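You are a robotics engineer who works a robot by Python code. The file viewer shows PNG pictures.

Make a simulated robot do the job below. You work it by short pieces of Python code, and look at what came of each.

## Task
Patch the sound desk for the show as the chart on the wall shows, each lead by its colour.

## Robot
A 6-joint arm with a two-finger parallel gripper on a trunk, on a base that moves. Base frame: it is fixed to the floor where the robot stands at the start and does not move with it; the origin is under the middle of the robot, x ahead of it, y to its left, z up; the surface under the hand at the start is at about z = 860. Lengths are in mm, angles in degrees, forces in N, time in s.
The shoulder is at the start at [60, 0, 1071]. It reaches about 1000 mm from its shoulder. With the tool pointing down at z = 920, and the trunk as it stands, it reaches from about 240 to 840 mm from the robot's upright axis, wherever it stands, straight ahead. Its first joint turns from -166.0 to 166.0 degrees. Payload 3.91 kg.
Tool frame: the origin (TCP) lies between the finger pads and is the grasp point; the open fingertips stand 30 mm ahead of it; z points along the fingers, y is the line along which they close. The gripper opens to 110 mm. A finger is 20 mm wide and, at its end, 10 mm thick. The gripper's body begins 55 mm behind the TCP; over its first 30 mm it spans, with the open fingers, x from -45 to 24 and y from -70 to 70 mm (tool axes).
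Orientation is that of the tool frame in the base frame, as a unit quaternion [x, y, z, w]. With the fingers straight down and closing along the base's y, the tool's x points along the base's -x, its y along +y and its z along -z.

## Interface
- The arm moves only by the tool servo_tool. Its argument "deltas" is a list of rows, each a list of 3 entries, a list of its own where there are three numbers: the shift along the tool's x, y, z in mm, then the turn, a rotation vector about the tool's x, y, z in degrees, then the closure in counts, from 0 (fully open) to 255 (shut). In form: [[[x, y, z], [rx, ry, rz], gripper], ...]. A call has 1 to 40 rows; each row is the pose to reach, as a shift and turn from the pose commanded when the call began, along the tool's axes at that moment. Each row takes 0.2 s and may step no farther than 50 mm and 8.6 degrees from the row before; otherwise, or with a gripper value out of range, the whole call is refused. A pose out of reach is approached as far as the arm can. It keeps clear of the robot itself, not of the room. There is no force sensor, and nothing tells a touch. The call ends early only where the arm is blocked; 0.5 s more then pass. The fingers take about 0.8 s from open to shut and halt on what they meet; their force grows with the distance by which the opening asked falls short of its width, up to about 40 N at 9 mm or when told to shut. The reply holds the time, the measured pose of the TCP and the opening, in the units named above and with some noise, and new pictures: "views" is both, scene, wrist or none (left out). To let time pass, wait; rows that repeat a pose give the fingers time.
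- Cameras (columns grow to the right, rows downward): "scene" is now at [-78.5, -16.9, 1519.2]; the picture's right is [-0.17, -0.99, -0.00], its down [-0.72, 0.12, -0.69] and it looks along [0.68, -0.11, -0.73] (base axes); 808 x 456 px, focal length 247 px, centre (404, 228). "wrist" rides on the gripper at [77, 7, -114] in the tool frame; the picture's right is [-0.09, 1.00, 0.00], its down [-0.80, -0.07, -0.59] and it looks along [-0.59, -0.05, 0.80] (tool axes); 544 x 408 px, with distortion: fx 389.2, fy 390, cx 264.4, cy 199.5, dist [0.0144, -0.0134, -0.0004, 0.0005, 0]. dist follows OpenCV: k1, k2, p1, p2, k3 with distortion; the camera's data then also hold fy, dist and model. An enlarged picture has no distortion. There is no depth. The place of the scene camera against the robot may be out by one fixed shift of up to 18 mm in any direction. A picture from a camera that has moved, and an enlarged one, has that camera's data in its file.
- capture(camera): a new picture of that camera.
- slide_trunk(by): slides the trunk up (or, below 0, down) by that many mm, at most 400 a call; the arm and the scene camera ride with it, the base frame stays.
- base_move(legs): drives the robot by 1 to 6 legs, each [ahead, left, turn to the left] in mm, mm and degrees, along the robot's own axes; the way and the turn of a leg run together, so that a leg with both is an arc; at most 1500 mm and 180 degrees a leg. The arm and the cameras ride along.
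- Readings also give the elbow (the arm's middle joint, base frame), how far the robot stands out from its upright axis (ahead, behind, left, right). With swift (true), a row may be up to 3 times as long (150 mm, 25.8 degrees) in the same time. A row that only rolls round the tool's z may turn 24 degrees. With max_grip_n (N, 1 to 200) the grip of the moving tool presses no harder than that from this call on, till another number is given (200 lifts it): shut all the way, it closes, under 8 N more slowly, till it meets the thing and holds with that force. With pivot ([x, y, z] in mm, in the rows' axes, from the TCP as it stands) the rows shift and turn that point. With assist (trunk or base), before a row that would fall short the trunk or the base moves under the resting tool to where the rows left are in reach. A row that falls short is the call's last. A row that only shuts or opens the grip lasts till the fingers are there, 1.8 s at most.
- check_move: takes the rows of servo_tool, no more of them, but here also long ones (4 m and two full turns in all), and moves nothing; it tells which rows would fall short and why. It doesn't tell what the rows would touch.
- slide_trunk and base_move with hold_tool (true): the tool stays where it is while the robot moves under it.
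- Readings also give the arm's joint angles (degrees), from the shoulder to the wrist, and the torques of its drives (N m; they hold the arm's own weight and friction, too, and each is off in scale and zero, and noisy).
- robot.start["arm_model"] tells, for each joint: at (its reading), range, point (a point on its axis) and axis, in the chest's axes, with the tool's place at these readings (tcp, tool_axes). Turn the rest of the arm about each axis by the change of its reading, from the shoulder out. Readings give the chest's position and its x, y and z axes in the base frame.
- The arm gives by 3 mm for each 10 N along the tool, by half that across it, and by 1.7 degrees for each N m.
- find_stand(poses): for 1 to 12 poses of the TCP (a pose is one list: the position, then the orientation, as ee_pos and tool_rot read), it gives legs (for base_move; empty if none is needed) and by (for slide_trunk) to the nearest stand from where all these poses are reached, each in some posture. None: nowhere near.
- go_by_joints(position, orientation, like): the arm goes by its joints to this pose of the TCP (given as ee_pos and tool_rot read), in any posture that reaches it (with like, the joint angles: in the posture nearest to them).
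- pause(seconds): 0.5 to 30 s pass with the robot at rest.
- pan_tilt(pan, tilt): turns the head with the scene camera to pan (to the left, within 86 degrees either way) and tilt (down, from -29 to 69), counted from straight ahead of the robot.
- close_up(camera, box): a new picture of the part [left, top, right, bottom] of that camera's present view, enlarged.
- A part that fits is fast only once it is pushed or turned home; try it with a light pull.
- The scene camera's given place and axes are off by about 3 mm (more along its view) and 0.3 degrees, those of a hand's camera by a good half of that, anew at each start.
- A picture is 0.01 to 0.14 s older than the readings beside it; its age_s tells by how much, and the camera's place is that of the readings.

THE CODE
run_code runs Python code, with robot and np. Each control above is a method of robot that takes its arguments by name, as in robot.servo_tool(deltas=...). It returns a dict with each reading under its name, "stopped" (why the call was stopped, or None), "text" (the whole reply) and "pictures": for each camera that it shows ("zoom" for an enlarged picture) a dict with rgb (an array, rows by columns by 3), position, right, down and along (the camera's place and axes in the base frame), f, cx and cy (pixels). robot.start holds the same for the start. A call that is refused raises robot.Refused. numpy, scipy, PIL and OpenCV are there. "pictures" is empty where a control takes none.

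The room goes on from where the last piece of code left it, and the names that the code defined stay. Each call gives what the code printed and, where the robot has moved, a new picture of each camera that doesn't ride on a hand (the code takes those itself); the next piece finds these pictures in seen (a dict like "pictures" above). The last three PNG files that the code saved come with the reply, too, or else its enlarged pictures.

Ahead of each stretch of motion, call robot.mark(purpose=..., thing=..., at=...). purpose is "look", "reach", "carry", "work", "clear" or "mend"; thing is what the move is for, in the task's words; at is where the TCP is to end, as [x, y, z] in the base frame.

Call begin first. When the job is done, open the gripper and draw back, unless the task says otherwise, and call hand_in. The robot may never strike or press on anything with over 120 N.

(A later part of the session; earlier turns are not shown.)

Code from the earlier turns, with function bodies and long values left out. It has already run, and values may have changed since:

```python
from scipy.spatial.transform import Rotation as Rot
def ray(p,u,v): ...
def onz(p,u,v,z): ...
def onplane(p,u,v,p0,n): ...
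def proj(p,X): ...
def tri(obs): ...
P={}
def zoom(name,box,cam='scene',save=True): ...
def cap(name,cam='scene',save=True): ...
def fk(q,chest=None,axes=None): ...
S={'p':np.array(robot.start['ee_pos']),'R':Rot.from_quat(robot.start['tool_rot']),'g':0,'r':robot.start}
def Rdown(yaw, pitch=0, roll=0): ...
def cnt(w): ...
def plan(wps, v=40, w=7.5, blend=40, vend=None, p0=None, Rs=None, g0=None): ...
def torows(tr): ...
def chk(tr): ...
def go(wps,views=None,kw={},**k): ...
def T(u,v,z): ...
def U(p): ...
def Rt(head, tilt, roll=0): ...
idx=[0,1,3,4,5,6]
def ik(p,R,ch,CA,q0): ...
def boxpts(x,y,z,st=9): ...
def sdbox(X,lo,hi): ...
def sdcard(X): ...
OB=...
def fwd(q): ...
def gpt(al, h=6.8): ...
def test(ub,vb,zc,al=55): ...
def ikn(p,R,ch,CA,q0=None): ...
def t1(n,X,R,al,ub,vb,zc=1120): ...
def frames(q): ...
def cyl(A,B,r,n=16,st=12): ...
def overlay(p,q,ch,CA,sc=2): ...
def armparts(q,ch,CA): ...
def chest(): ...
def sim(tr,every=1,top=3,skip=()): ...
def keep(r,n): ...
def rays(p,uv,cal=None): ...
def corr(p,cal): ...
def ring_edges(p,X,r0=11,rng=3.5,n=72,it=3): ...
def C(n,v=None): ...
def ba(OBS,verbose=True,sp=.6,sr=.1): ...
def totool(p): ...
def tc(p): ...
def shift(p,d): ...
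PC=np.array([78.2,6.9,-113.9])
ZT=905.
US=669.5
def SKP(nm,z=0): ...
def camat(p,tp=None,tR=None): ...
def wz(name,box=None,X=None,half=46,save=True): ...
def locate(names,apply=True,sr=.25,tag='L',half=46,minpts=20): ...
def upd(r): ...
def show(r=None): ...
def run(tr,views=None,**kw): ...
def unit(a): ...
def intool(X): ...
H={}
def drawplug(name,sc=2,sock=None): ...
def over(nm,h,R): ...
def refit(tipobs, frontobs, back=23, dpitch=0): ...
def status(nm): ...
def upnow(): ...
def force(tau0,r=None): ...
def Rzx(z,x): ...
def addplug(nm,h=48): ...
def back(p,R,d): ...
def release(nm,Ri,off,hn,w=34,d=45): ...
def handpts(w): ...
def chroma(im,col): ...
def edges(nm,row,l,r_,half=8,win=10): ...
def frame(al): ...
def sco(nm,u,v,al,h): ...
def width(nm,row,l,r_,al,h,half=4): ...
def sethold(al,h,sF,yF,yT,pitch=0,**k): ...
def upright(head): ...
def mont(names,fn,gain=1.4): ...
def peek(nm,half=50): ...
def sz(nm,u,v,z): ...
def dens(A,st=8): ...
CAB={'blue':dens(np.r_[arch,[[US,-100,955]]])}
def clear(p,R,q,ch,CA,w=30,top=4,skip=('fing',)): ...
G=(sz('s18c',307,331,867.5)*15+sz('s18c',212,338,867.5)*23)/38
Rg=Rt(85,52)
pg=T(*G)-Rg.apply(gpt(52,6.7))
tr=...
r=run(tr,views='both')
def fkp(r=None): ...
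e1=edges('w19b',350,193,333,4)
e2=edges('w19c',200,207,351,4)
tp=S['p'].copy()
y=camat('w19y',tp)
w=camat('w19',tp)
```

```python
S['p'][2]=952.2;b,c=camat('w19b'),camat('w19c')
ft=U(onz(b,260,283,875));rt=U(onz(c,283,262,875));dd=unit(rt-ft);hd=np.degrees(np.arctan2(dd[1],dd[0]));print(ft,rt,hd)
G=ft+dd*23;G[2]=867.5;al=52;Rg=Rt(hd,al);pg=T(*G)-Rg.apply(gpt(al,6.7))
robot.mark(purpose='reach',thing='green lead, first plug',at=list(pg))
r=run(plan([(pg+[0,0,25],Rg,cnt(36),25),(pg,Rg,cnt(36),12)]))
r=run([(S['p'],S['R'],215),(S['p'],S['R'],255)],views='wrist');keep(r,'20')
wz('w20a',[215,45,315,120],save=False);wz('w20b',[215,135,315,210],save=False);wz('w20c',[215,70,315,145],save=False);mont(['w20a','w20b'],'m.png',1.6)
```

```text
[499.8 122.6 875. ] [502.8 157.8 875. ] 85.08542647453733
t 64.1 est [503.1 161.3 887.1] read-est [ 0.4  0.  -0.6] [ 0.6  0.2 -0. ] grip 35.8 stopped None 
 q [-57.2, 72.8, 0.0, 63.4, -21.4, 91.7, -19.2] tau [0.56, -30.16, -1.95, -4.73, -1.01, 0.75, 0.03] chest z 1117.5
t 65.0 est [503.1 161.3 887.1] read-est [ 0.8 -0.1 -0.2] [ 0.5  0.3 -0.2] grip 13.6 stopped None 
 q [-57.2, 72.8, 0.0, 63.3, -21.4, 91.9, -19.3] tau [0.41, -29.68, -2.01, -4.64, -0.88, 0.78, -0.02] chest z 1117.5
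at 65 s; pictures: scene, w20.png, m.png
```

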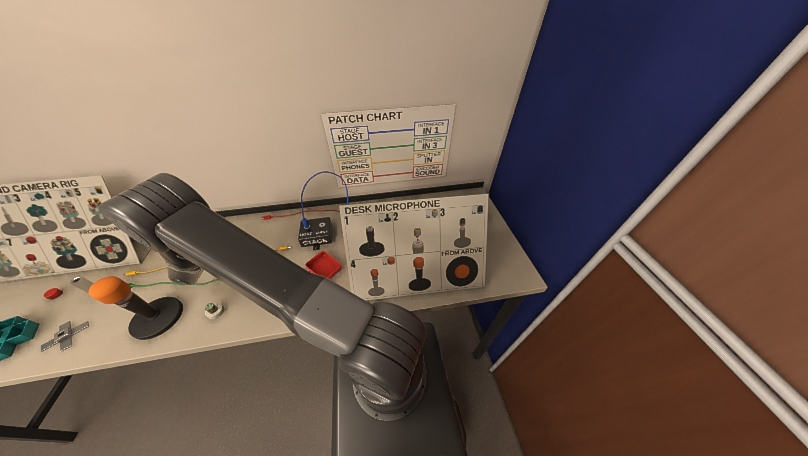

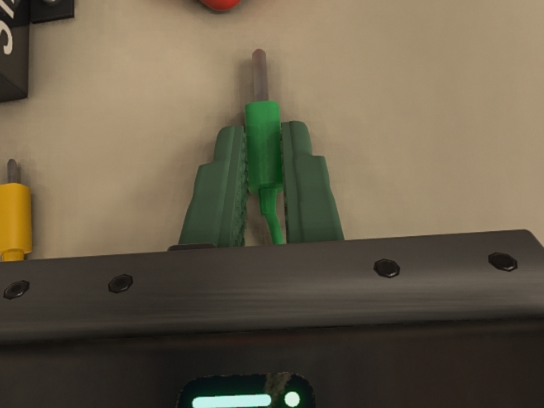

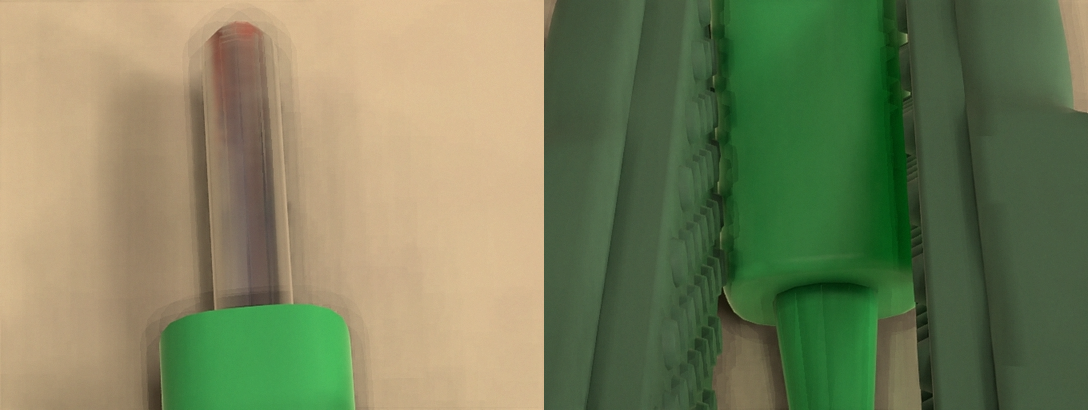

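```python
for h in(6,7,7.5,8):
    a=[sco('w20a',235,22,52,h),sco('w20a',255,305,52,h+7.5),sco('w20b',277,269,52,h+7.5)];print(h,a,round(a[0][0]-a[1][0],2),round(a[1][0]-a[2][0],2),width('w20c',255,162,356,52,h),width('w20a',230,211,289,52,h),width('w20a',80,204,281,52,h))
sethold(52,7.3,22.3,-.15,-.1,pitch=.4,l=30,L=36.5,D=15,e=6.3);drawplug('w20a')
Ri=upright(90);ph=over('IN3',11,Ri);print(U(ph))
tr=plan([(T(506,150,935),Rt(85,48),255,25),(T(555,55,1010),Rt(87,20),255,35),(T(590,-50,1035),Rt(90,0),255,35),(T(600,-140,1035),Rt(90,-18),255,35),(T(645,-205,1015),Ri,255,35),(ph+[0,0,16],Ri,255,25),(ph,Ri,255,15)],w=8);sim(tr,1,top=3);chk(tr)
```

```text
6 [(54.16, -0.32), (23.42, 0.31), (-12.76, 0.01)] 30.74 36.18 (15.22, -0.29, 20.2) (6.29, -0.17, 34.5) (6.01, -0.27, 48.6)
7 [(53.41, -0.27), (22.85, 0.35), (-13.08, 0.06)] 30.56 35.93 (15.12, -0.24, 19.6) (6.26, -0.13, 33.9) (5.97, -0.23, 47.8)
7.5 [(53.04, -0.25), (22.57, 0.38), (-13.24, 0.08)] 30.47 35.81 (15.07, -0.21, 19.4) (6.23, -0.11, 33.6) (5.96, -0.2, 47.5)
8 [(52.67, -0.22), (22.28, 0.4), (-13.4, 0.1)] 30.39 35.68 (15.02, -0.19, 19.1) (6.22, -0.08, 33.3) (5.93, -0.18, 47.1)
[ 669.3 -219.3  985.6]
0 [503. 160. 894.] e=0 [-57.  72.  64. -22.  91. -19.] [(7, 'fing', 'table'), (33, 'fend', 'mic'), (56, 'bulge', 'caps')]
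1 [505. 156. 911.] e=0 [-57.  69.  66. -21.  91. -20.] [(24, 'fing', 'table'), (39, 'fend', 'mic'), (68, 'bulge', 'caps')]
2 [509. 145. 933.] e=0 [-56.  65.  70. -21.  88. -21.] [(45, 'fing', 'table'), (55, 'fend', 'mic'), (66, 'fing', 'tray')]
3 [518. 126. 954.] e=0 [-53.  60.  74. -21.  83. -23.] [(64, 'fing', 'table'), (64, 'fing', 'tray'), (86, 'fing', 'stage')]
4 [531. 102. 973.] e=0 [-50.  54.  79. -20.  76. -27.] [(65, 'fing', 'tray'), (78, 'fing', 'stage'), (82, 'fing', 'table')]
5 [543.  77. 992.] e=0 [-46.  49.  83. -18.  70. -32.] [(74, 'fing', 'tray'), (77, 'body', '~blue'), (79, 'fing', 'stage')]
6 [ 555.   51. 1008.] e=0 [-41.  44.  86. -16.  64. -38.] [(58, 'body', '~blue'), (83, 'cam', 'card'), (84, 'fing', 'stage')]
7 [ 566.   21. 1018.] e=0 [-36.  41.  89. -12.  59. -45.] [(46, 'body', '~blue'), (53, 'cam', 'card'), (88, 'fing', 'stage')]
8 [ 577.  -10. 1026.] e=0 [-30.  38.  90.  -8.  56. -54.] [(35, 'body', '~blue'), (52, 'cam', 'card'), (92, 'fing', 'stage')]
9 [ 586.  -42. 1032.] e=0 [-24.  37.  90.  -2.  54. -65.] [(26, 'body', '~blue'), (31, 'body', 'card'), (91, 'fing', 'pIN1')]
10 [ 592.  -74. 1035.] e=0 [-18.  36.  90.   6.  53. -76.] [(20, 'body', '~blue'), (26, 'body', 'card'), (79, 'fing', 'pIN1')]
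11 [ 597. -108. 1035.] e=0 [-10.  36.  89.  14.  54. -88.] [(16, 'body', '~blue'), (30, 'body', 'card'), (75, 'fing', 'pIN1')]
12 [ 604. -139. 1033.] e=0 [  -3.   37.   87.   23.   57. -100.] [(30, 'bulge', '~blue'), (35, 'body', 'card'), (73, 'fing', 'pIN1')]
13 [ 618. -166. 1027.] e=0 [   3.   40.   83.   30.   62. -109.] [(46, 'body', 'card'), (48, 'bulge', '~blue'), (71, 'fing', 'pIN1')]
14 [ 635. -189. 1019.] e=0 [   9.   45.   78.   36.   68. -116.] [(59, 'body', 'card'), (67, 'fing', '~blue'), (75, 'fing', 'pIN1')]
15 [ 652. -208. 1011.] e=0 [  12.   49.   73.   39.   72. -119.] [(74, 'body', 'card'), (76, 'fing', 'intf'), (80, 'fing', '~blue')]
16 [ 665. -217.  999.] e=0 [  13.   51.   70.   39.   73. -120.] [(64, 'fing', 'intf'), (83, 'body', 'card'), (87, 'fing', 'pIN1')]
17 [ 669. -219.  990.] e=0 [  13.   53.   69.   39.   73. -120.] [(55, 'fing', 'intf'), (85, 'body', 'card'), (87, 'fing', 'pIN1')]
18 [ 669. -219.  986.] e=0 [  13.   53.   69.   40.   73. -120.] [(51, 'fing', 'intf'), (84, 'body', 'card'), (86, 'fing', 'pIN1')]
every row is in reach
at 65 s; pictures: scene, w20a.png
```

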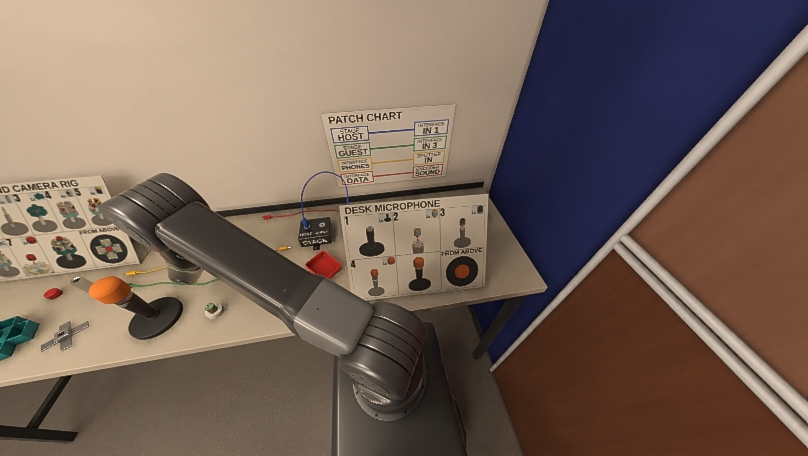

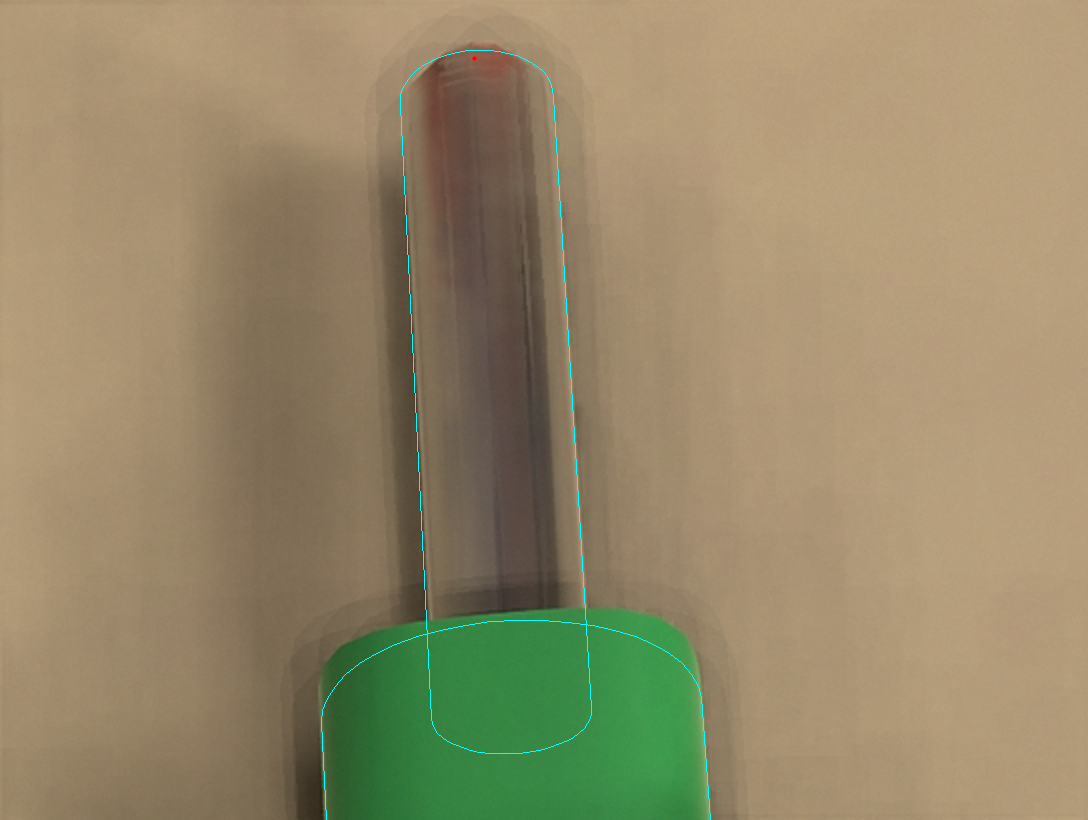

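```python
sethold(52,6.9,22.9,-.15,-.15,pitch=0)
Ri=upright(90);ph=over('IN3',11,Ri)
tr=plan([(T(506,150,935),Rt(85,48),255,25),(T(555,55,1010),Rt(87,20),255,35),(T(590,-50,1035),Rt(90,0),255,35),(T(600,-140,1035),Rt(90,-18),255,35),(T(645,-205,1015),Ri,255,35),(ph+[0,0,16],Ri,255,25),(ph,Ri,255,15)],w=8)
robot.mark(purpose='carry',thing='green lead to INTERFACE IN 3',at=list(ph))
r=run(tr,views='both');keep(r,'21');tau0=r['joint torques']
locate(['IN3','IN2'],half=50);status('IN3')
wz('w21a',[215,5,315,80]);drawplug('w21a',sock='IN3');zoom('s21a',[170,150,370,300])
```

```text
t 69.8 est [ 669.3 -219.4  986.4] read-est [ 1.2  0.6 -1.7] [0.1 0.  0.1] grip 13.6 stopped None 
 q [12.3, 53.0, 0.0, 69.4, 39.3, 72.0, -120.2] tau [0.32, -27.07, -1.98, -6.32, -0.04, 0.33, 0.01] chest z 1117.9
  IN3 seen at [-0.95, 2.31] r 11.3 n 72
  IN2 seen at [-0.94, 3.49] r 11.31 n 56
locate d [ 0.95  1.55 -3.19] rot [ 0.08 -0.12  0.02] sd [0.17 0.2  0.25 0.07 0.12 0.04] rms mm 0.059
tip - socket [1.09 1.65 7.84] lean deg [0.12 0.08] F [ 9.54 -0.15 43.8 ] d [61.57  0.   78.8 ]
at 70 s; pictures: scene, w21.png, w21a.png, s21a.png
```

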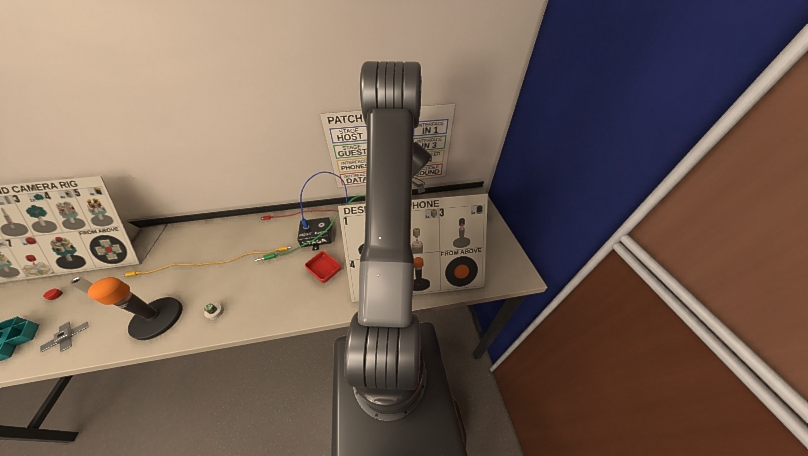

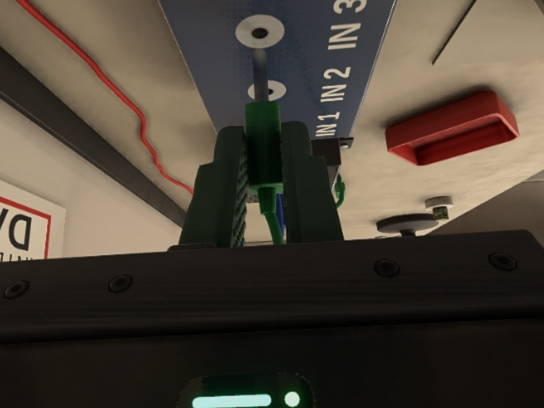

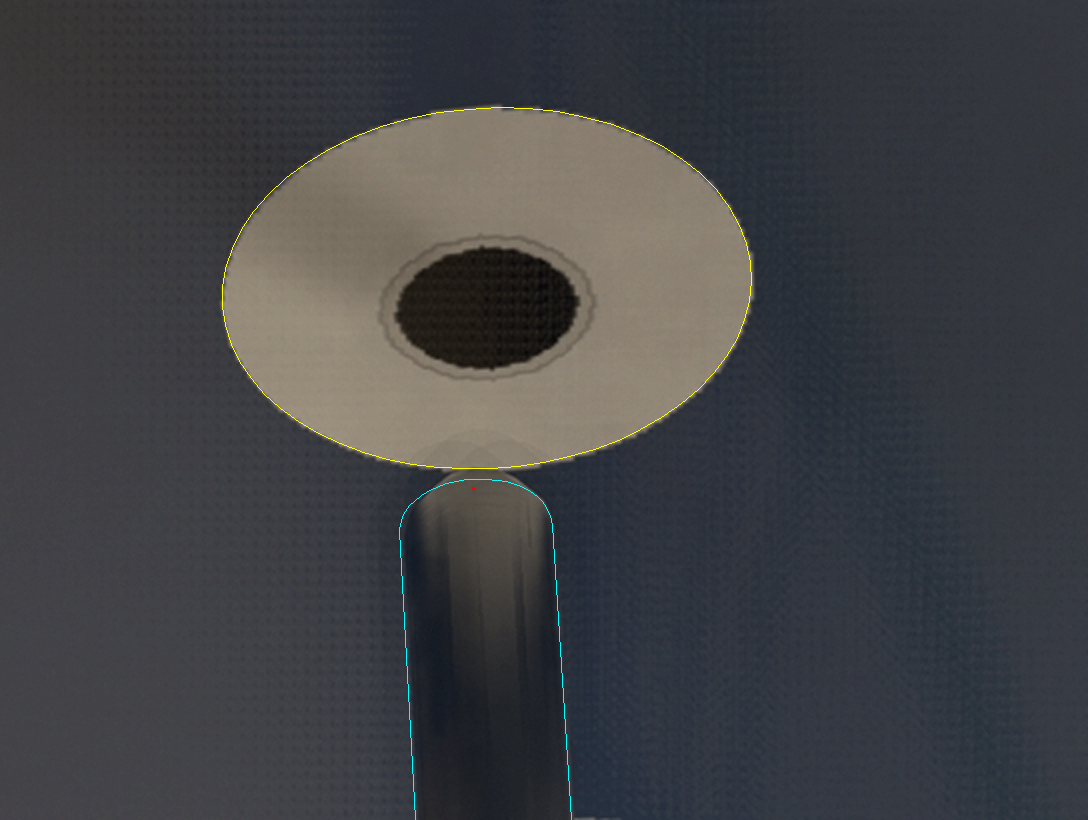

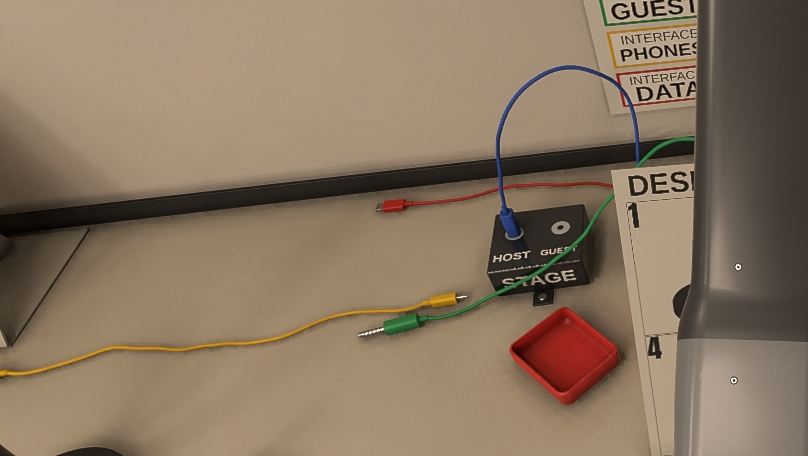

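```python
Ri=upnow();off=np.zeros(3)
robot.mark(purpose='work',thing='green plug into INTERFACE IN 3',at=list(over('IN3',-H['l'],Ri)))
r=run([(over('IN3',h,Ri),Ri,255) for h in(5,2.5,0,-3,-6.5,-10)]);force(tau0);peek('IN3')
```

```text
t 71.2 est [ 669.4 -219.4  965.4] read-est [-0.8 -1.6  1.5] [ 0.6 -0.2  0. ] grip 13.6 stopped None 
 q [12.7, 54.7, 0.0, 69.6, 39.9, 70.9, -121.8] tau [1.66, -26.42, -1.93, -6.46, -0.7, 0.37, 0.04] chest z 1117.9
force on hand (u,v,z) [ 1.06  2.54 -0.74] res [-0.07  0.95 -0.21 -0.02  0.05  0.  ]
  IN3 seen at [-0.16, -1.52] r 10.88 n 70
locate d [-0.06 -0.25  1.04] rot [ 0.15 -0.13  0.  ] sd [0.18 0.27 0.29 0.15 0.14 0.25] rms mm 0.059
tip - socket [ 0.1  -0.06 -8.9 ] lean deg [0.13 0.15] F [ 9.54 -0.15 43.8 ] d [61.57  0.   78.8 ]
at 71 s; pictures: scene, LIN3.png
```

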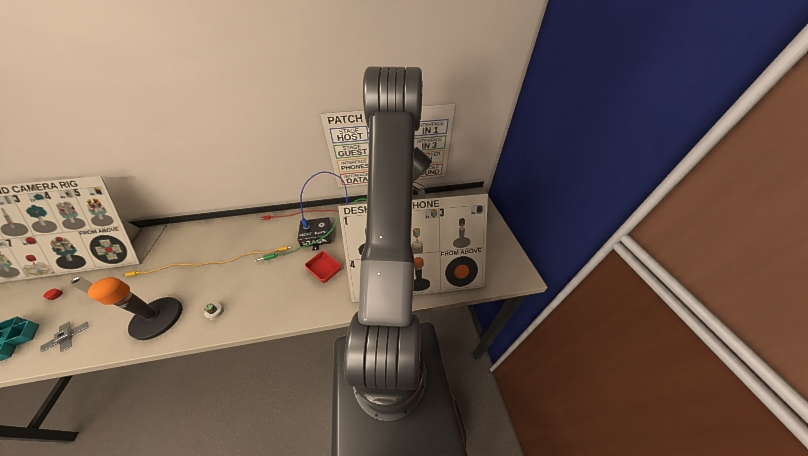

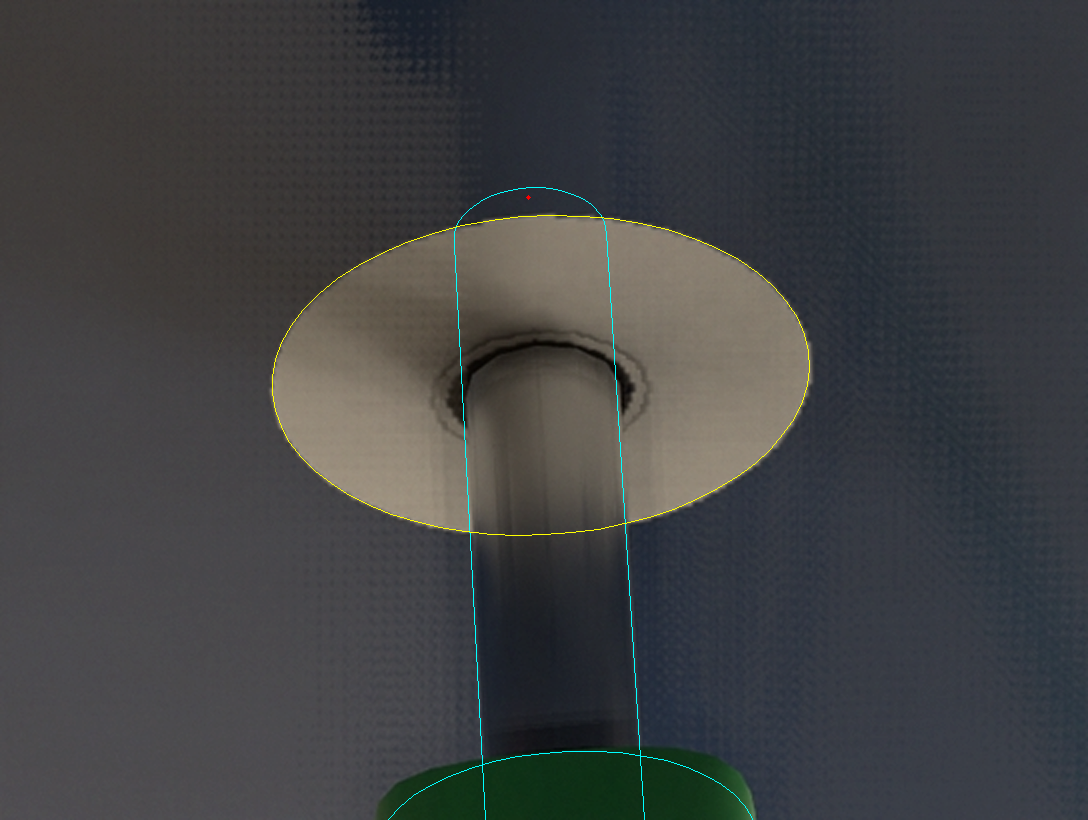

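```python
off=T(.1,.7,0)
r=run([(over('IN3',h,Ri)+off,Ri,255) for h in(-15,-20,-25,-29,-32,-35,-37.5,-37.5)]);force(tau0);wz('w22p',[215,60,315,135],save=False)
r=run([(over('IN3',h,Ri)+off,Ri,255) for h in(-32,-27.5)]);force(tau0);wz('w22q',[215,60,315,135],save=False);mont(['w22p','w22q'],'m.png')
zoom('s22a',[235,215,345,277])
```

```text
t 73.0 est [ 669.5 -218.7  937.9] read-est [ 0.  -2.3  8.6] [ 0.9 -0.1 -0.1] grip 13.6 stopped None 
 q [12.8, 57.2, 0.0, 69.1, 40.6, 69.6, -123.4] tau [1.55, -16.91, -2.03, -3.55, -1.85, -1.42, -0.04] chest z 1119.6
force on hand (u,v,z) [-0.51  2.23 17.31] res [ 0.04  1.11 -0.21 -0.01  0.06 -0.04]
t 73.7 est [ 669.5 -218.7  947.9] read-est [ 0.  -1.  -1.9] [0.1 0.2 0.1] grip 13.6 stopped None 
 q [12.5, 56.6, 0.0, 69.6, 40.0, 69.2, -122.8] tau [0.52, -32.09, -1.98, -7.7, 0.31, 0.96, 0.04] chest z 1118.2
force on hand (u,v,z) [ 0.49  0.77 -8.05] res [-0.24 -0.79  0.09 -0.03 -0.03  0.02]
at 74 s; pictures: scene, m.png, s22a.png
```

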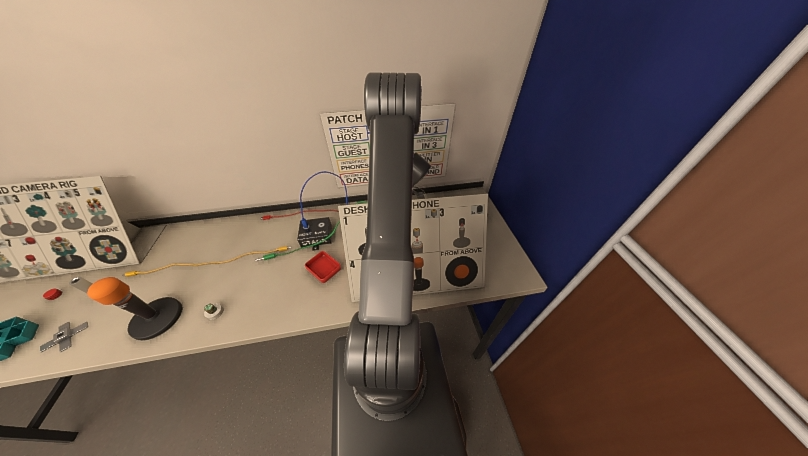

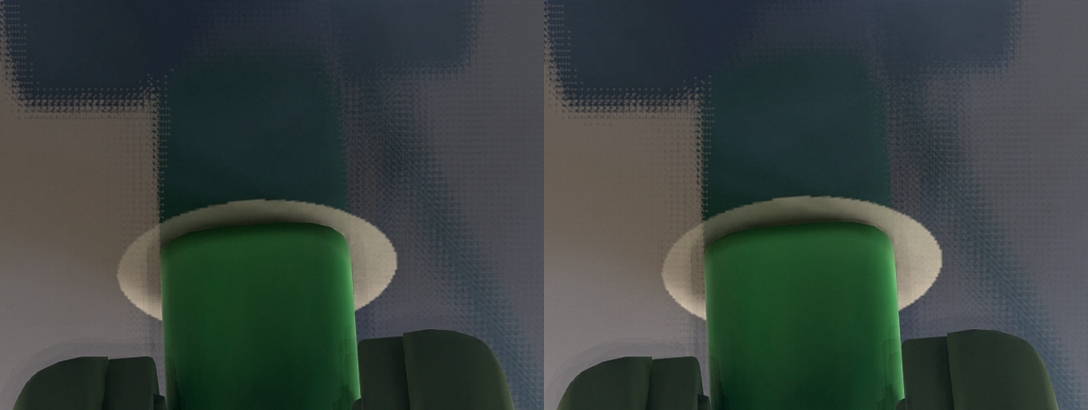

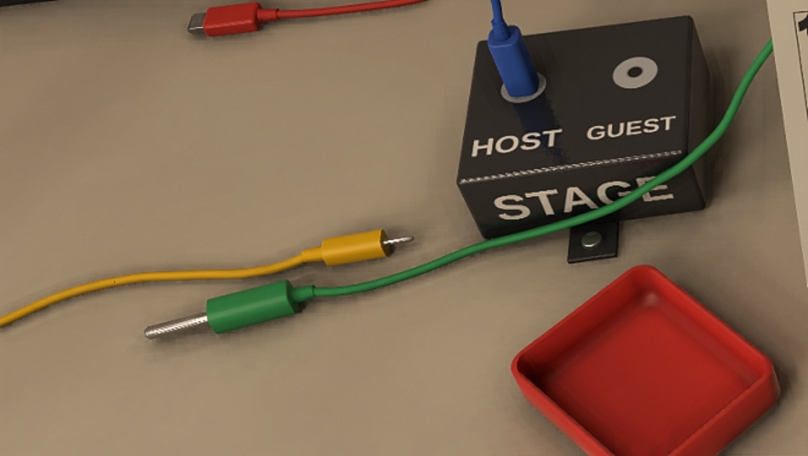

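```python
release('IN3',Ri,off,-31.3);addplug('IN3')
a=zoom('s23a',[235,215,345,277]);zoom('s23b',[280,160,400,250])
SO=SKP('GUEST')-onz(a,634,72,ZT);print(U(SO))
print('greenL',sz('s23a',144,333,867.5),sz('s23a',208,316,867.5),sz('s23a',294,297,867.5),'cable',sz('s23a',345,291,862))
print('yellowR',sz('s23a',413,239,867),sz('s23a',386,243,867),sz('s23a',323,252,867),[sz('s23a',u,v,862) for u,v in[(280,267),(240,273),(180,274),(120,277)]])
```

```text
t 76.1 est [ 669.5 -246.5  989.5] read-est [-1.8 -1.9  0.9] [-0.1  0.2  0.1] grip 33.5 stopped None 
 q [15.0, 53.1, 0.0, 67.9, 37.9, 74.5, -121.0] tau [0.59, -25.85, -1.95, -6.94, -0.17, 0.42, 0.03] chest z 1118.1
[-0.4  4.7 -0. ]
greenL [573.3 239.3 867.5] [578.4 211.6 867.5] [583.1 173.4 867.5] cable [587.2 152.6 862. ]
yellowR [610.5 122.3 867. ] [610.2 135.  867. ] [609.7 164.6 867. ] [array([608. , 186.3, 862. ]), array([607.5, 204.8, 862. ]), array([612. , 233.5, 862. ]), array([615.1, 261.9, 862. ])]
at 76 s; pictures: scene, wrelIN3.png, s23a.png, s23b.png
```

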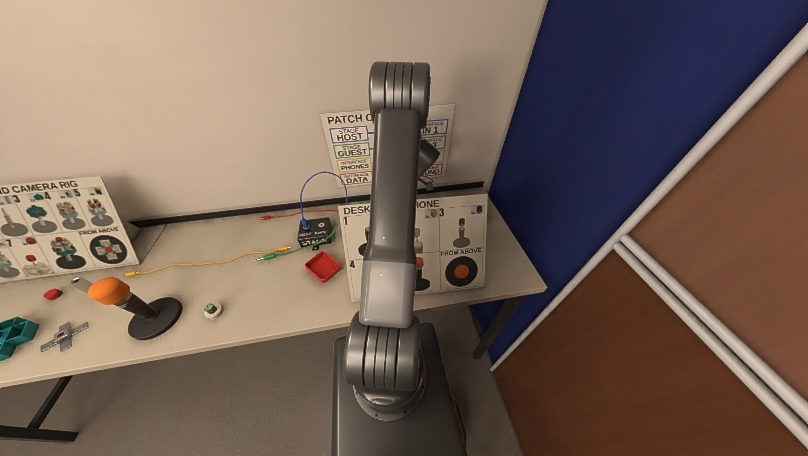

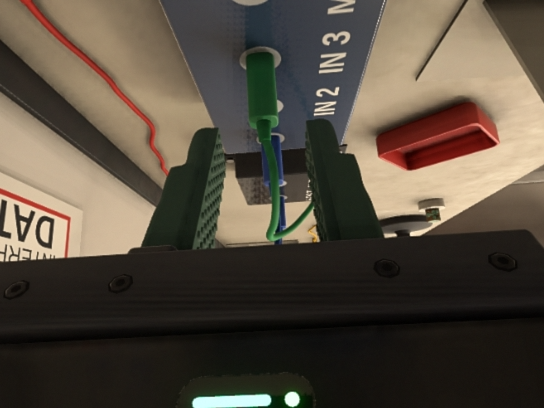

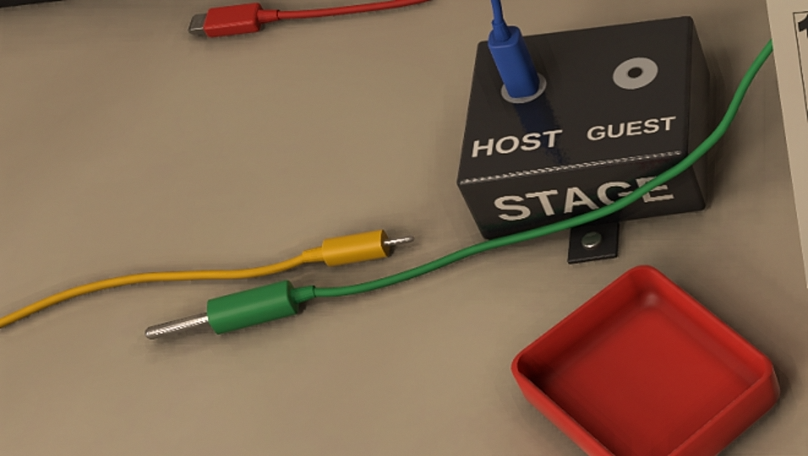

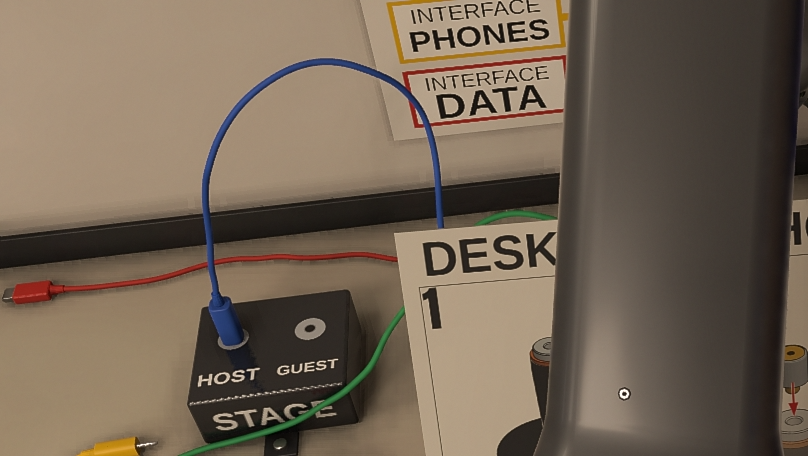

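```python
CAB['green']=dens(np.array([[US,-200,955],[US,-190,1000],[660,-150,1010],[635,-80,960],[605,0,900],[595,80,865],[585,165,863.]]))
OB['yplug']=((602,135,860),(618,168,874))
for al,hd in[(50,-83),(50,-90),(47,-87),(47,-90),(45,-88)]:
    Rg=Rt(hd,al);pg=T(580,191,867.5)-Rg.apply(gpt(al,6.7));ch,CA=chest();q,e=ikn(pg,Rg,ch,CA);print(al,hd,q[idx].round(),clear(pg,Rg,q,ch,CA,w=28,top=7,skip=()))
for hd in(-60,-45,-30):
    sethold(47,6.9,22.9,0,0);R_=upright(hd);p_=over('GUEST',-30,R_);q,e=ikn(p_,R_,ch,CA,[-30,55,0,75,-50,60,120]);print(hd,round(e),q[idx].round(),clear(p_,R_,q,ch,CA,w=34,top=7,skip=()))
al=47;Rg=Rt(-88,al);pg=T(580,191,867.5)-Rg.apply(gpt(al,6.7))
tr=plan([(T(660,-250,1070),Rzx((0,.6,-.8),(-.5,-.7,-.5)),cnt(30)),(T(635,-150,1180),Rzx((0,.62,-.78),(-1,-.1,-.1)),cnt(30)),(T(600,20,1190),Rzx((0,.66,-.75),(-.7,.55,.45)),cnt(30)),(T(582,165,1080),Rt(-88,45),cnt(30)),(pg+[0,0,60],Rg,cnt(30),30)],v=45,w=8)
sim(tr,2);chk(tr)
```

```text
50 -83 [-25.  62.  76.  71.  51.  55.] [(-2, 'bulge', 'stage'), (1, 'fing', 'table'), (7, 'fing', 'yplug'), (8, 'fend', '~blue'), (18, 'fing', '~green'), (20, 'body', 'pHOST'), (28, 'bulge', 'tray')]
50 -90 [-25.  61.  80.  77.  46.  53.] [(-4, 'bulge', 'stage'), (1, 'fing', 'table'), (6, 'fing', 'yplug'), (15, 'fend', '~blue'), (16, 'fing', '~green'), (27, 'body', 'pHOST'), (31, 'bulge', 'tray')]
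47 -87 [-26.  60.  78.  71.  46.  58.] [(1, 'fing', 'table'), (2, 'bulge', 'stage'), (8, 'fing', 'yplug'), (18, 'fing', '~green'), (23, 'fend', '~blue'), (25, 'body', 'pHOST'), (35, 'bulge', 'tray')]
47 -90 [-26.  60.  80.  73.  44.  58.] [(1, 'fing', 'table'), (2, 'bulge', 'stage'), (6, 'fing', 'yplug'), (17, 'fing', '~green'), (28, 'body', 'pHOST'), (28, 'fend', '~blue'), (36, 'bulge', 'tray')]
45 -88 [-27.  60.  79.  69.  44.  61.] [(1, 'fing', 'table'), (5, 'bulge', 'stage'), (8, 'fing', 'yplug'), (18, 'fing', '~green'), (27, 'body', 'pHOST'), (32, 'fend', '~blue'), (39, 'bulge', 'tray')]
-60 0 [-39.  59.  84. -52.  58. 136.] [(0, 'fing', 'pHOST'), (2, 'bulge', '~blue'), (9, 'fing', 'stage'), (34, 'fing', '~green'), (54, 'fing', 'table'), (65, 'fing', 'intf'), (73, 'cam', 'yplug')]
-45 0 [-37.  56.  93. -67.  47. 137.] [(-3, 'fing', 'pHOST'), (1, 'bulge', '~blue'), (9, 'fing', 'stage'), (33, 'fing', '~green'), (54, 'fing', 'table'), (61, 'fing', 'intf'), (78, 'fing', 'pIN1')]
-30 0 [-33.  54. 102. -88.  38. 142.] [(4, 'bulge', '~blue'), (4, 'fing', 'pHOST'), (9, 'fing', 'stage'), (29, 'fing', '~green'), (54, 'fing', 'table'), (58, 'fing', 'intf'), (64, 'cam', 'tray')]
0 [ 669. -247.  995.] e=0 [  15.   53.   68.   38.   75. -118.] [(28, 'fing', 'pIN3'), (28, 'fing', '~green'), (60, 'fing', 'intf')]
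2 [ 664. -248. 1032.] e=0 [  15.   49.   68.   37.   77. -103.] [(36, 'fing', '~green'), (57, 'fing', 'pIN3'), (88, 'body', 'card')]
4 [ 659. -244. 1072.] e=0 [ 15.  45.  68.  36.  80. -84.] [(59, 'fing', '~green'), (77, 'cam', 'card'), (90, 'fing', 'pIN3')]
6 [ 652. -217. 1107.] e=0 [ 12.  41.  69.  37.  82. -64.] [(66, 'cam', 'card'), (72, 'fing', '~green'), (80, 'fing', '~blue')]
8 [ 644. -186. 1140.] e=0 [  9.  37.  70.  38.  83. -45.] [(66, 'fing', '~blue'), (80, 'cam', 'card'), (96, 'fing', '~green')]
10 [ 636. -154. 1172.] e=0 [  6.  33.  71.  38.  83. -25.] [(62, 'fing', '~blue'), (109, 'cam', 'card'), (123, 'fing', '~green')]
12 [ 626. -108. 1182.] e=0 [ 2. 30. 73. 40. 81. -5.] [(50, 'fing', '~blue'), (114, 'fing', 'card'), (139, 'fing', '~green')]
14 [ 616.  -58. 1185.] e=0 [-4. 29. 75. 41. 78. 14.] [(53, 'fing', '~blue'), (102, 'body', 'card'), (166, 'fing', '~green')]
16 [ 606.   -8. 1188.] e=0 [-9. 27. 77. 42. 74. 34.] [(73, 'fing', '~blue'), (99, 'body', 'card'), (180, 'bulge', 'wall')]
18 [ 597.   44. 1172.] e=0 [-15.  28.  79.  44.  68.  52.] [(78, 'bulge', '~blue'), (100, 'body', 'card'), (189, 'body', 'wall')]
20 [ 590.   97. 1132.] e=0 [-21.  32.  80.  48.  61.  67.] [(62, 'bulge', '~blue'), (108, 'body', 'card'), (168, 'fing', 'pHOST')]
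22 [ 584.  148. 1091.] e=0 [-26.  37.  80.  52.  55.  80.] [(64, 'bulge', '~blue'), (119, 'wr6', 'card'), (152, 'bulge', 'pHOST')]
24 [ 582.  169. 1037.] e=0 [-27.  43.  81.  57.  51.  79.] [(55, 'bulge', '~blue'), (101, 'wr6', 'card'), (102, 'bulge', 'pHOST')]
26 [581. 174. 978.] e=0 [-27.  50.  81.  63.  48.  70.] [(45, 'body', '~blue'), (59, 'bulge', 'pHOST'), (79, 'bulge', 'stage')]
28 [581. 176. 949.] e=0 [-26.  53.  80.  67.  47.  65.] [(42, 'body', '~blue'), (46, 'bulge', 'pHOST'), (50, 'bulge', 'stage')]
every row is in reach
at 76 s; pictures: scene
```

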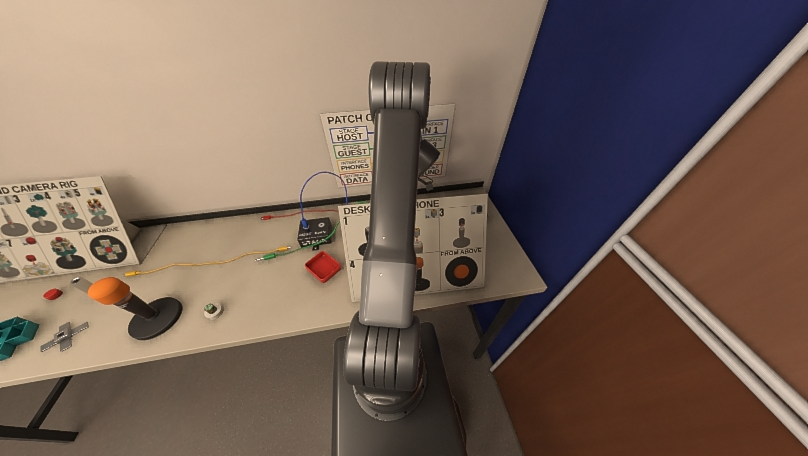

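```python
for hd in(-35,-25,-15,-5):
    R_=upright(hd);p_=over('GUEST',-30,R_);q,e=ikn(p_,R_,ch,CA,[-30,55,0,95,-80,45,140]);print(hd,round(e),q[idx].round(),clear(p_,R_,q,ch,CA,w=26,top=6,skip=()))
    p_=back(p_,R_,45)+[0,0,10];q,e=ikn(p_,R_,ch,CA,q);print('   back',round(e),q[idx].round(),clear(p_,R_,q,ch,CA,w=26,top=4,skip=()))
```

```text
-35 0 [-35.  54.  99. -80.  41. 140.] [(3, 'bulge', '~blue'), (5, 'fing', 'pHOST'), (9, 'fing', 'stage'), (33, 'fing', '~green'), (54, 'fing', 'table'), (62, 'fing', 'intf')]
   back 0 [-40.  49. 101. -72.  44. 135.] [(13, 'fing', 'pHOST'), (15, 'fing', '~blue'), (52, 'fing', 'stage'), (53, 'fing', '~green')]
-25 0 [-31.  53. 104. -96.  35. 145.] [(6, 'bulge', '~blue'), (9, 'fing', 'stage'), (10, 'fing', 'pHOST'), (30, 'fing', '~green'), (54, 'fing', 'table'), (60, 'cam', 'tray')]
   back 0 [-36.  46. 107. -87.  37. 139.] [(19, 'fing', 'pHOST'), (20, 'fing', '~blue'), (48, 'fing', '~green'), (52, 'fing', 'stage')]
-15 0 [ -27.   52.  107. -115.   30.  151.] [(9, 'fing', 'stage'), (13, 'bulge', '~blue'), (14, 'fing', 'pHOST'), (28, 'fing', '~green'), (49, 'fend', 'card'), (54, 'fing', 'table')]
   back 0 [ -31.   45.  111. -106.   30.  145.] [(26, 'fing', 'pHOST'), (26, 'fing', '~blue'), (44, 'fing', '~green'), (52, 'fing', 'stage')]
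-5 0 [ -21.   51.  108. -136.   25.  158.] [(9, 'fing', 'stage'), (15, 'fend', 'card'), (17, 'fing', 'pHOST'), (20, 'bulge', '~blue'), (27, 'fing', '~green'), (54, 'fing', 'table')]
   back 0 [ -24.   43.  113. -129.   25.  153.] [(27, 'fend', 'card'), (31, 'fing', 'pHOST'), (31, 'fing', '~blue'), (40, 'fing', '~green')]
at 76 s; pictures: none, as the robot has not moved
```

```python
al=46;Rg=Rt(-86,al);pg=T(580.5,191,867.5)-Rg.apply(gpt(al,6.7))
tr=plan([(T(660,-250,1070),Rzx((0,.6,-.8),(-.5,-.7,-.5)),cnt(30)),(T(635,-150,1180),Rzx((0,.62,-.78),(-1,-.1,-.1)),cnt(30)),(T(600,20,1190),Rzx((0,.66,-.75),(-.7,.55,.45)),cnt(30)),(T(582,165,1080),Rt(-86,45),cnt(30)),(pg+[0,0,50],Rg,cnt(30),30)],v=45,w=8)
robot.mark(purpose='reach',thing='green lead, second plug',at=list(pg))
r=run(tr,views='both');keep(r,'24');wz('w24a',[190,100,350,260]);print('fk',fkp(),'read',U(S['mp']),'cam',U(P['w24']['position']-S['R'].apply(PC)))
```

```text
t 82.9 est [581.5 176.6 938.8] read-est [-0.7 -0.4  1.7] [-0.1  0.1  0. ] grip 30.8 stopped None 
 q [-26.7, 54.0, 0.0, 79.4, 64.6, 47.4, 65.6] tau [0.51, -25.76, -2.03, -5.28, 0.24, 0.38, -0.01] chest z 1119.5
fk [581.1 176.2 942.9] read [580.8 176.3 940.5] cam [579.1 173.5 942.2]
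at 83 s; pictures: scene, w24.png, w24a.png
```

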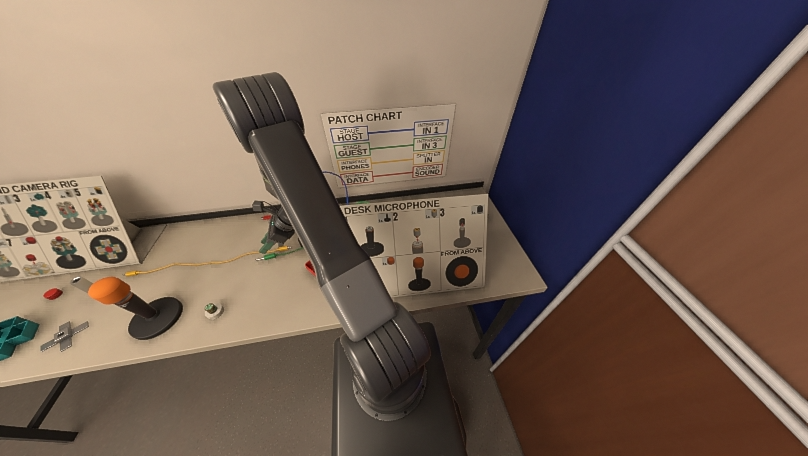

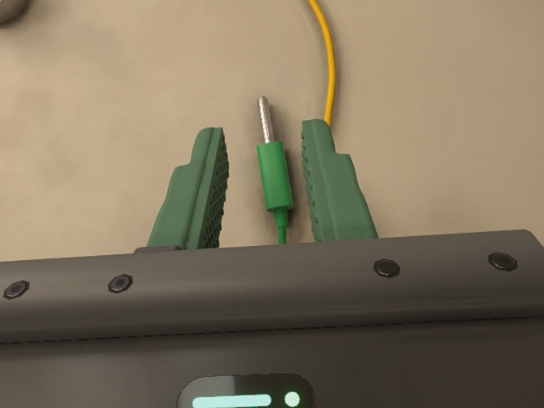

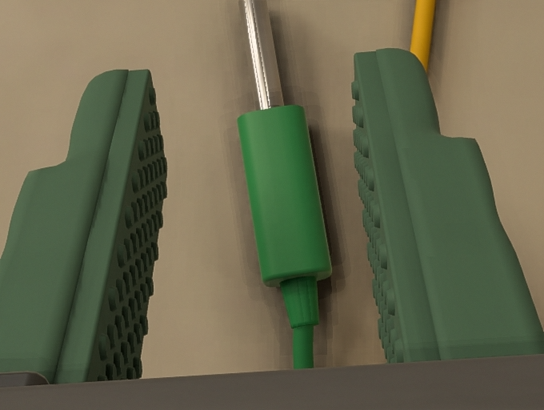

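```python
wz('w24b',[220,85,320,160],save=False);wz('w24c',[220,155,320,230],save=False);mont(['w24b','w24c'],'m.png',1.5)
u,v=proj(P['s24'],S['p']+S['R'].apply([0,0,-40]));zoom('s24a',[u-67,v-38,u+67,v+38])
```

```text
at 83 s; pictures: m.png, s24a.png
```

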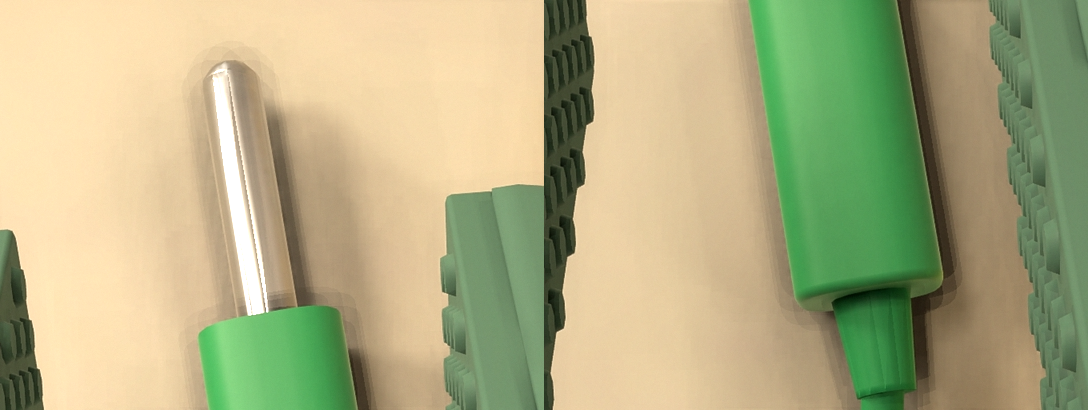

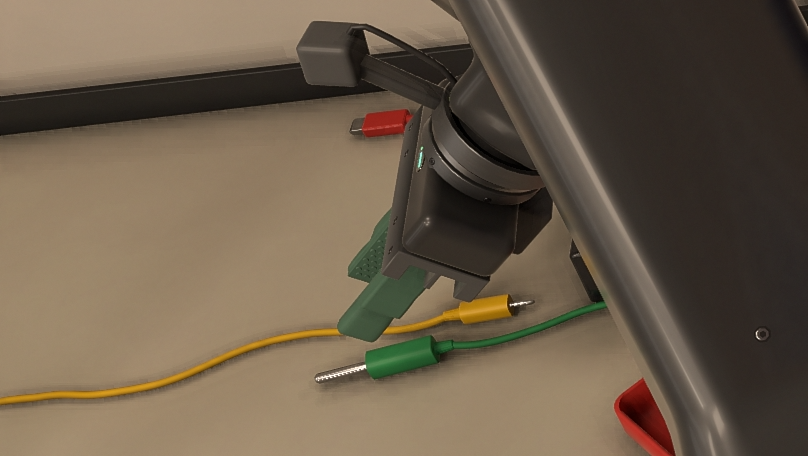

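```python
e1=edges('w24b',370,204,349,3);e2=edges('w24c',200,238,387,3)
for z in(938.8,941,943):
    tp=S['p'].copy();tp[2]=z;b,c=camat('w24b',tp),camat('w24c',tp)
    ap=onz(b,229,60,867.5);ft=onz(b,270,311,875);rt=onz(c,322,283,875)
    w1_=np.linalg.norm(onz(b,e1[0],370,867.5)-onz(b,e1[1],370,867.5));w2_=np.linalg.norm(onz(c,e2[0],200,867.5)-onz(c,e2[1],200,867.5))
    print(z,U(ap),U(ft),U(rt),'pin',round(np.linalg.norm((ap-ft)[:2]),2),'body',round(np.linalg.norm(ft-rt),2),'w',round(w1_*np.cos(.14),2),round(w2_*np.cos(.14),2))
def handpts(w):
    h=w/2
    return dict(fing=np.r_[boxpts((-10,10),(h,h+10),(0,30),5),boxpts((-10,10),(-h-10,-h),(0,30),5),boxpts((-10,10),(h,h+16),(-55,0)),boxpts((-10,10),(-h-16,-h),(-55,0))],
      body=boxpts((-24,24),(-55,55),(-105,-55),6),bulge=boxpts((-45,-24),(-32,32),(-108,-62)),cam=boxpts((62,102),(-10,24),(-140,-100)))
S['p'][2]=941;b,c=camat('w24b'),camat('w24c')
ft=U(onz(b,270,311,875));rt=U(onz(c,322,283,875));dd=unit(rt-ft);hd=np.degrees(np.arctan2(dd[1],dd[0]));print(ft,rt,hd)
G=ft+dd*23;G[2]=867.5;al=48;Rg=Rt(-84,al);pg=T(*G)-Rg.apply(gpt(al,6.7))
tr=plan([(pg+[0,0,20],Rg,cnt(27),22),(pg,Rg,cnt(27),12)]);sim(tr[-1:],top=6)
```

```text
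938.8 [575.2 242.6 867.5] [580.  213.1 875. ] [585.1 178.4 875. ] pin 29.85 body 35.11 w 14.83 14.82
941 [575.  243.6 867.5] [579.9 213.9 875. ] [585.1 178.7 875. ] pin 30.14 body 35.5 w 14.99 14.98
943 [574.9 244.5 867.5] [579.8 214.5 875. ] [585. 179. 875.] pin 30.41 body 35.85 w 15.13 15.13
[579.9 213.9 875. ] [585.1 178.7 875. ] -81.53863632867868
0 [585. 176. 888.] e=0 [-25.  62.  76.  69.  49.  57.] [(1, 'bulge', 'stage'), (1, 'fing', 'table'), (8, 'fing', 'yplug'), (13, 'fend', '~blue'), (19, 'fing', '~green'), (20, 'body', 'pHOST')]
at 83 s; pictures: none, as the robot has not moved
```

```python
S['p'][2]=941.8;G=ft+dd*22.7;G[2]=867.5;al=47;Rg=Rt(-84,al);pg=T(*G)-Rg.apply(gpt(al,6.7))
robot.mark(purpose='reach',thing='green lead, second plug',at=list(pg))
r=run(plan([(pg+[0,0,20],Rg,cnt(27),22),(pg,Rg,cnt(27),12)]))
r=run([(S['p'],S['R'],225),(S['p'],S['R'],255)],views='wrist');keep(r,'25')
wz('w25a',[215,30,315,105],save=False);wz('w25b',[215,135,315,210],save=False);wz('w25c',[215,70,315,145],save=False);mont(['w25a','w25b'],'m.png',1.5)
```

```text
t 84.4 est [584.7 176.8 888.6] read-est [-0.6 -2.2  2. ] [ 0.4 -0.  -0.1] grip 27.5 stopped None 
 q [-25.6, 61.0, 0.0, 76.8, 68.4, 48.2, 58.1] tau [0.93, -22.65, -2.02, -3.06, -0.3, -0.16, 0.13] chest z 1119.7
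t 85.9 est [584.7 176.8 888.6] read-est [-1.2 -1.4  1.6] [ 0.1  0.1 -0.3] grip 13.7 stopped None 
 q [-25.6, 61.0, 0.0, 76.8, 68.0, 48.1, 58.5] tau [0.4, -24.27, -2.0, -3.76, 0.06, 0.17, -0.02] chest z 1119.5
at 86 s; pictures: scene, w25.png, m.png
```

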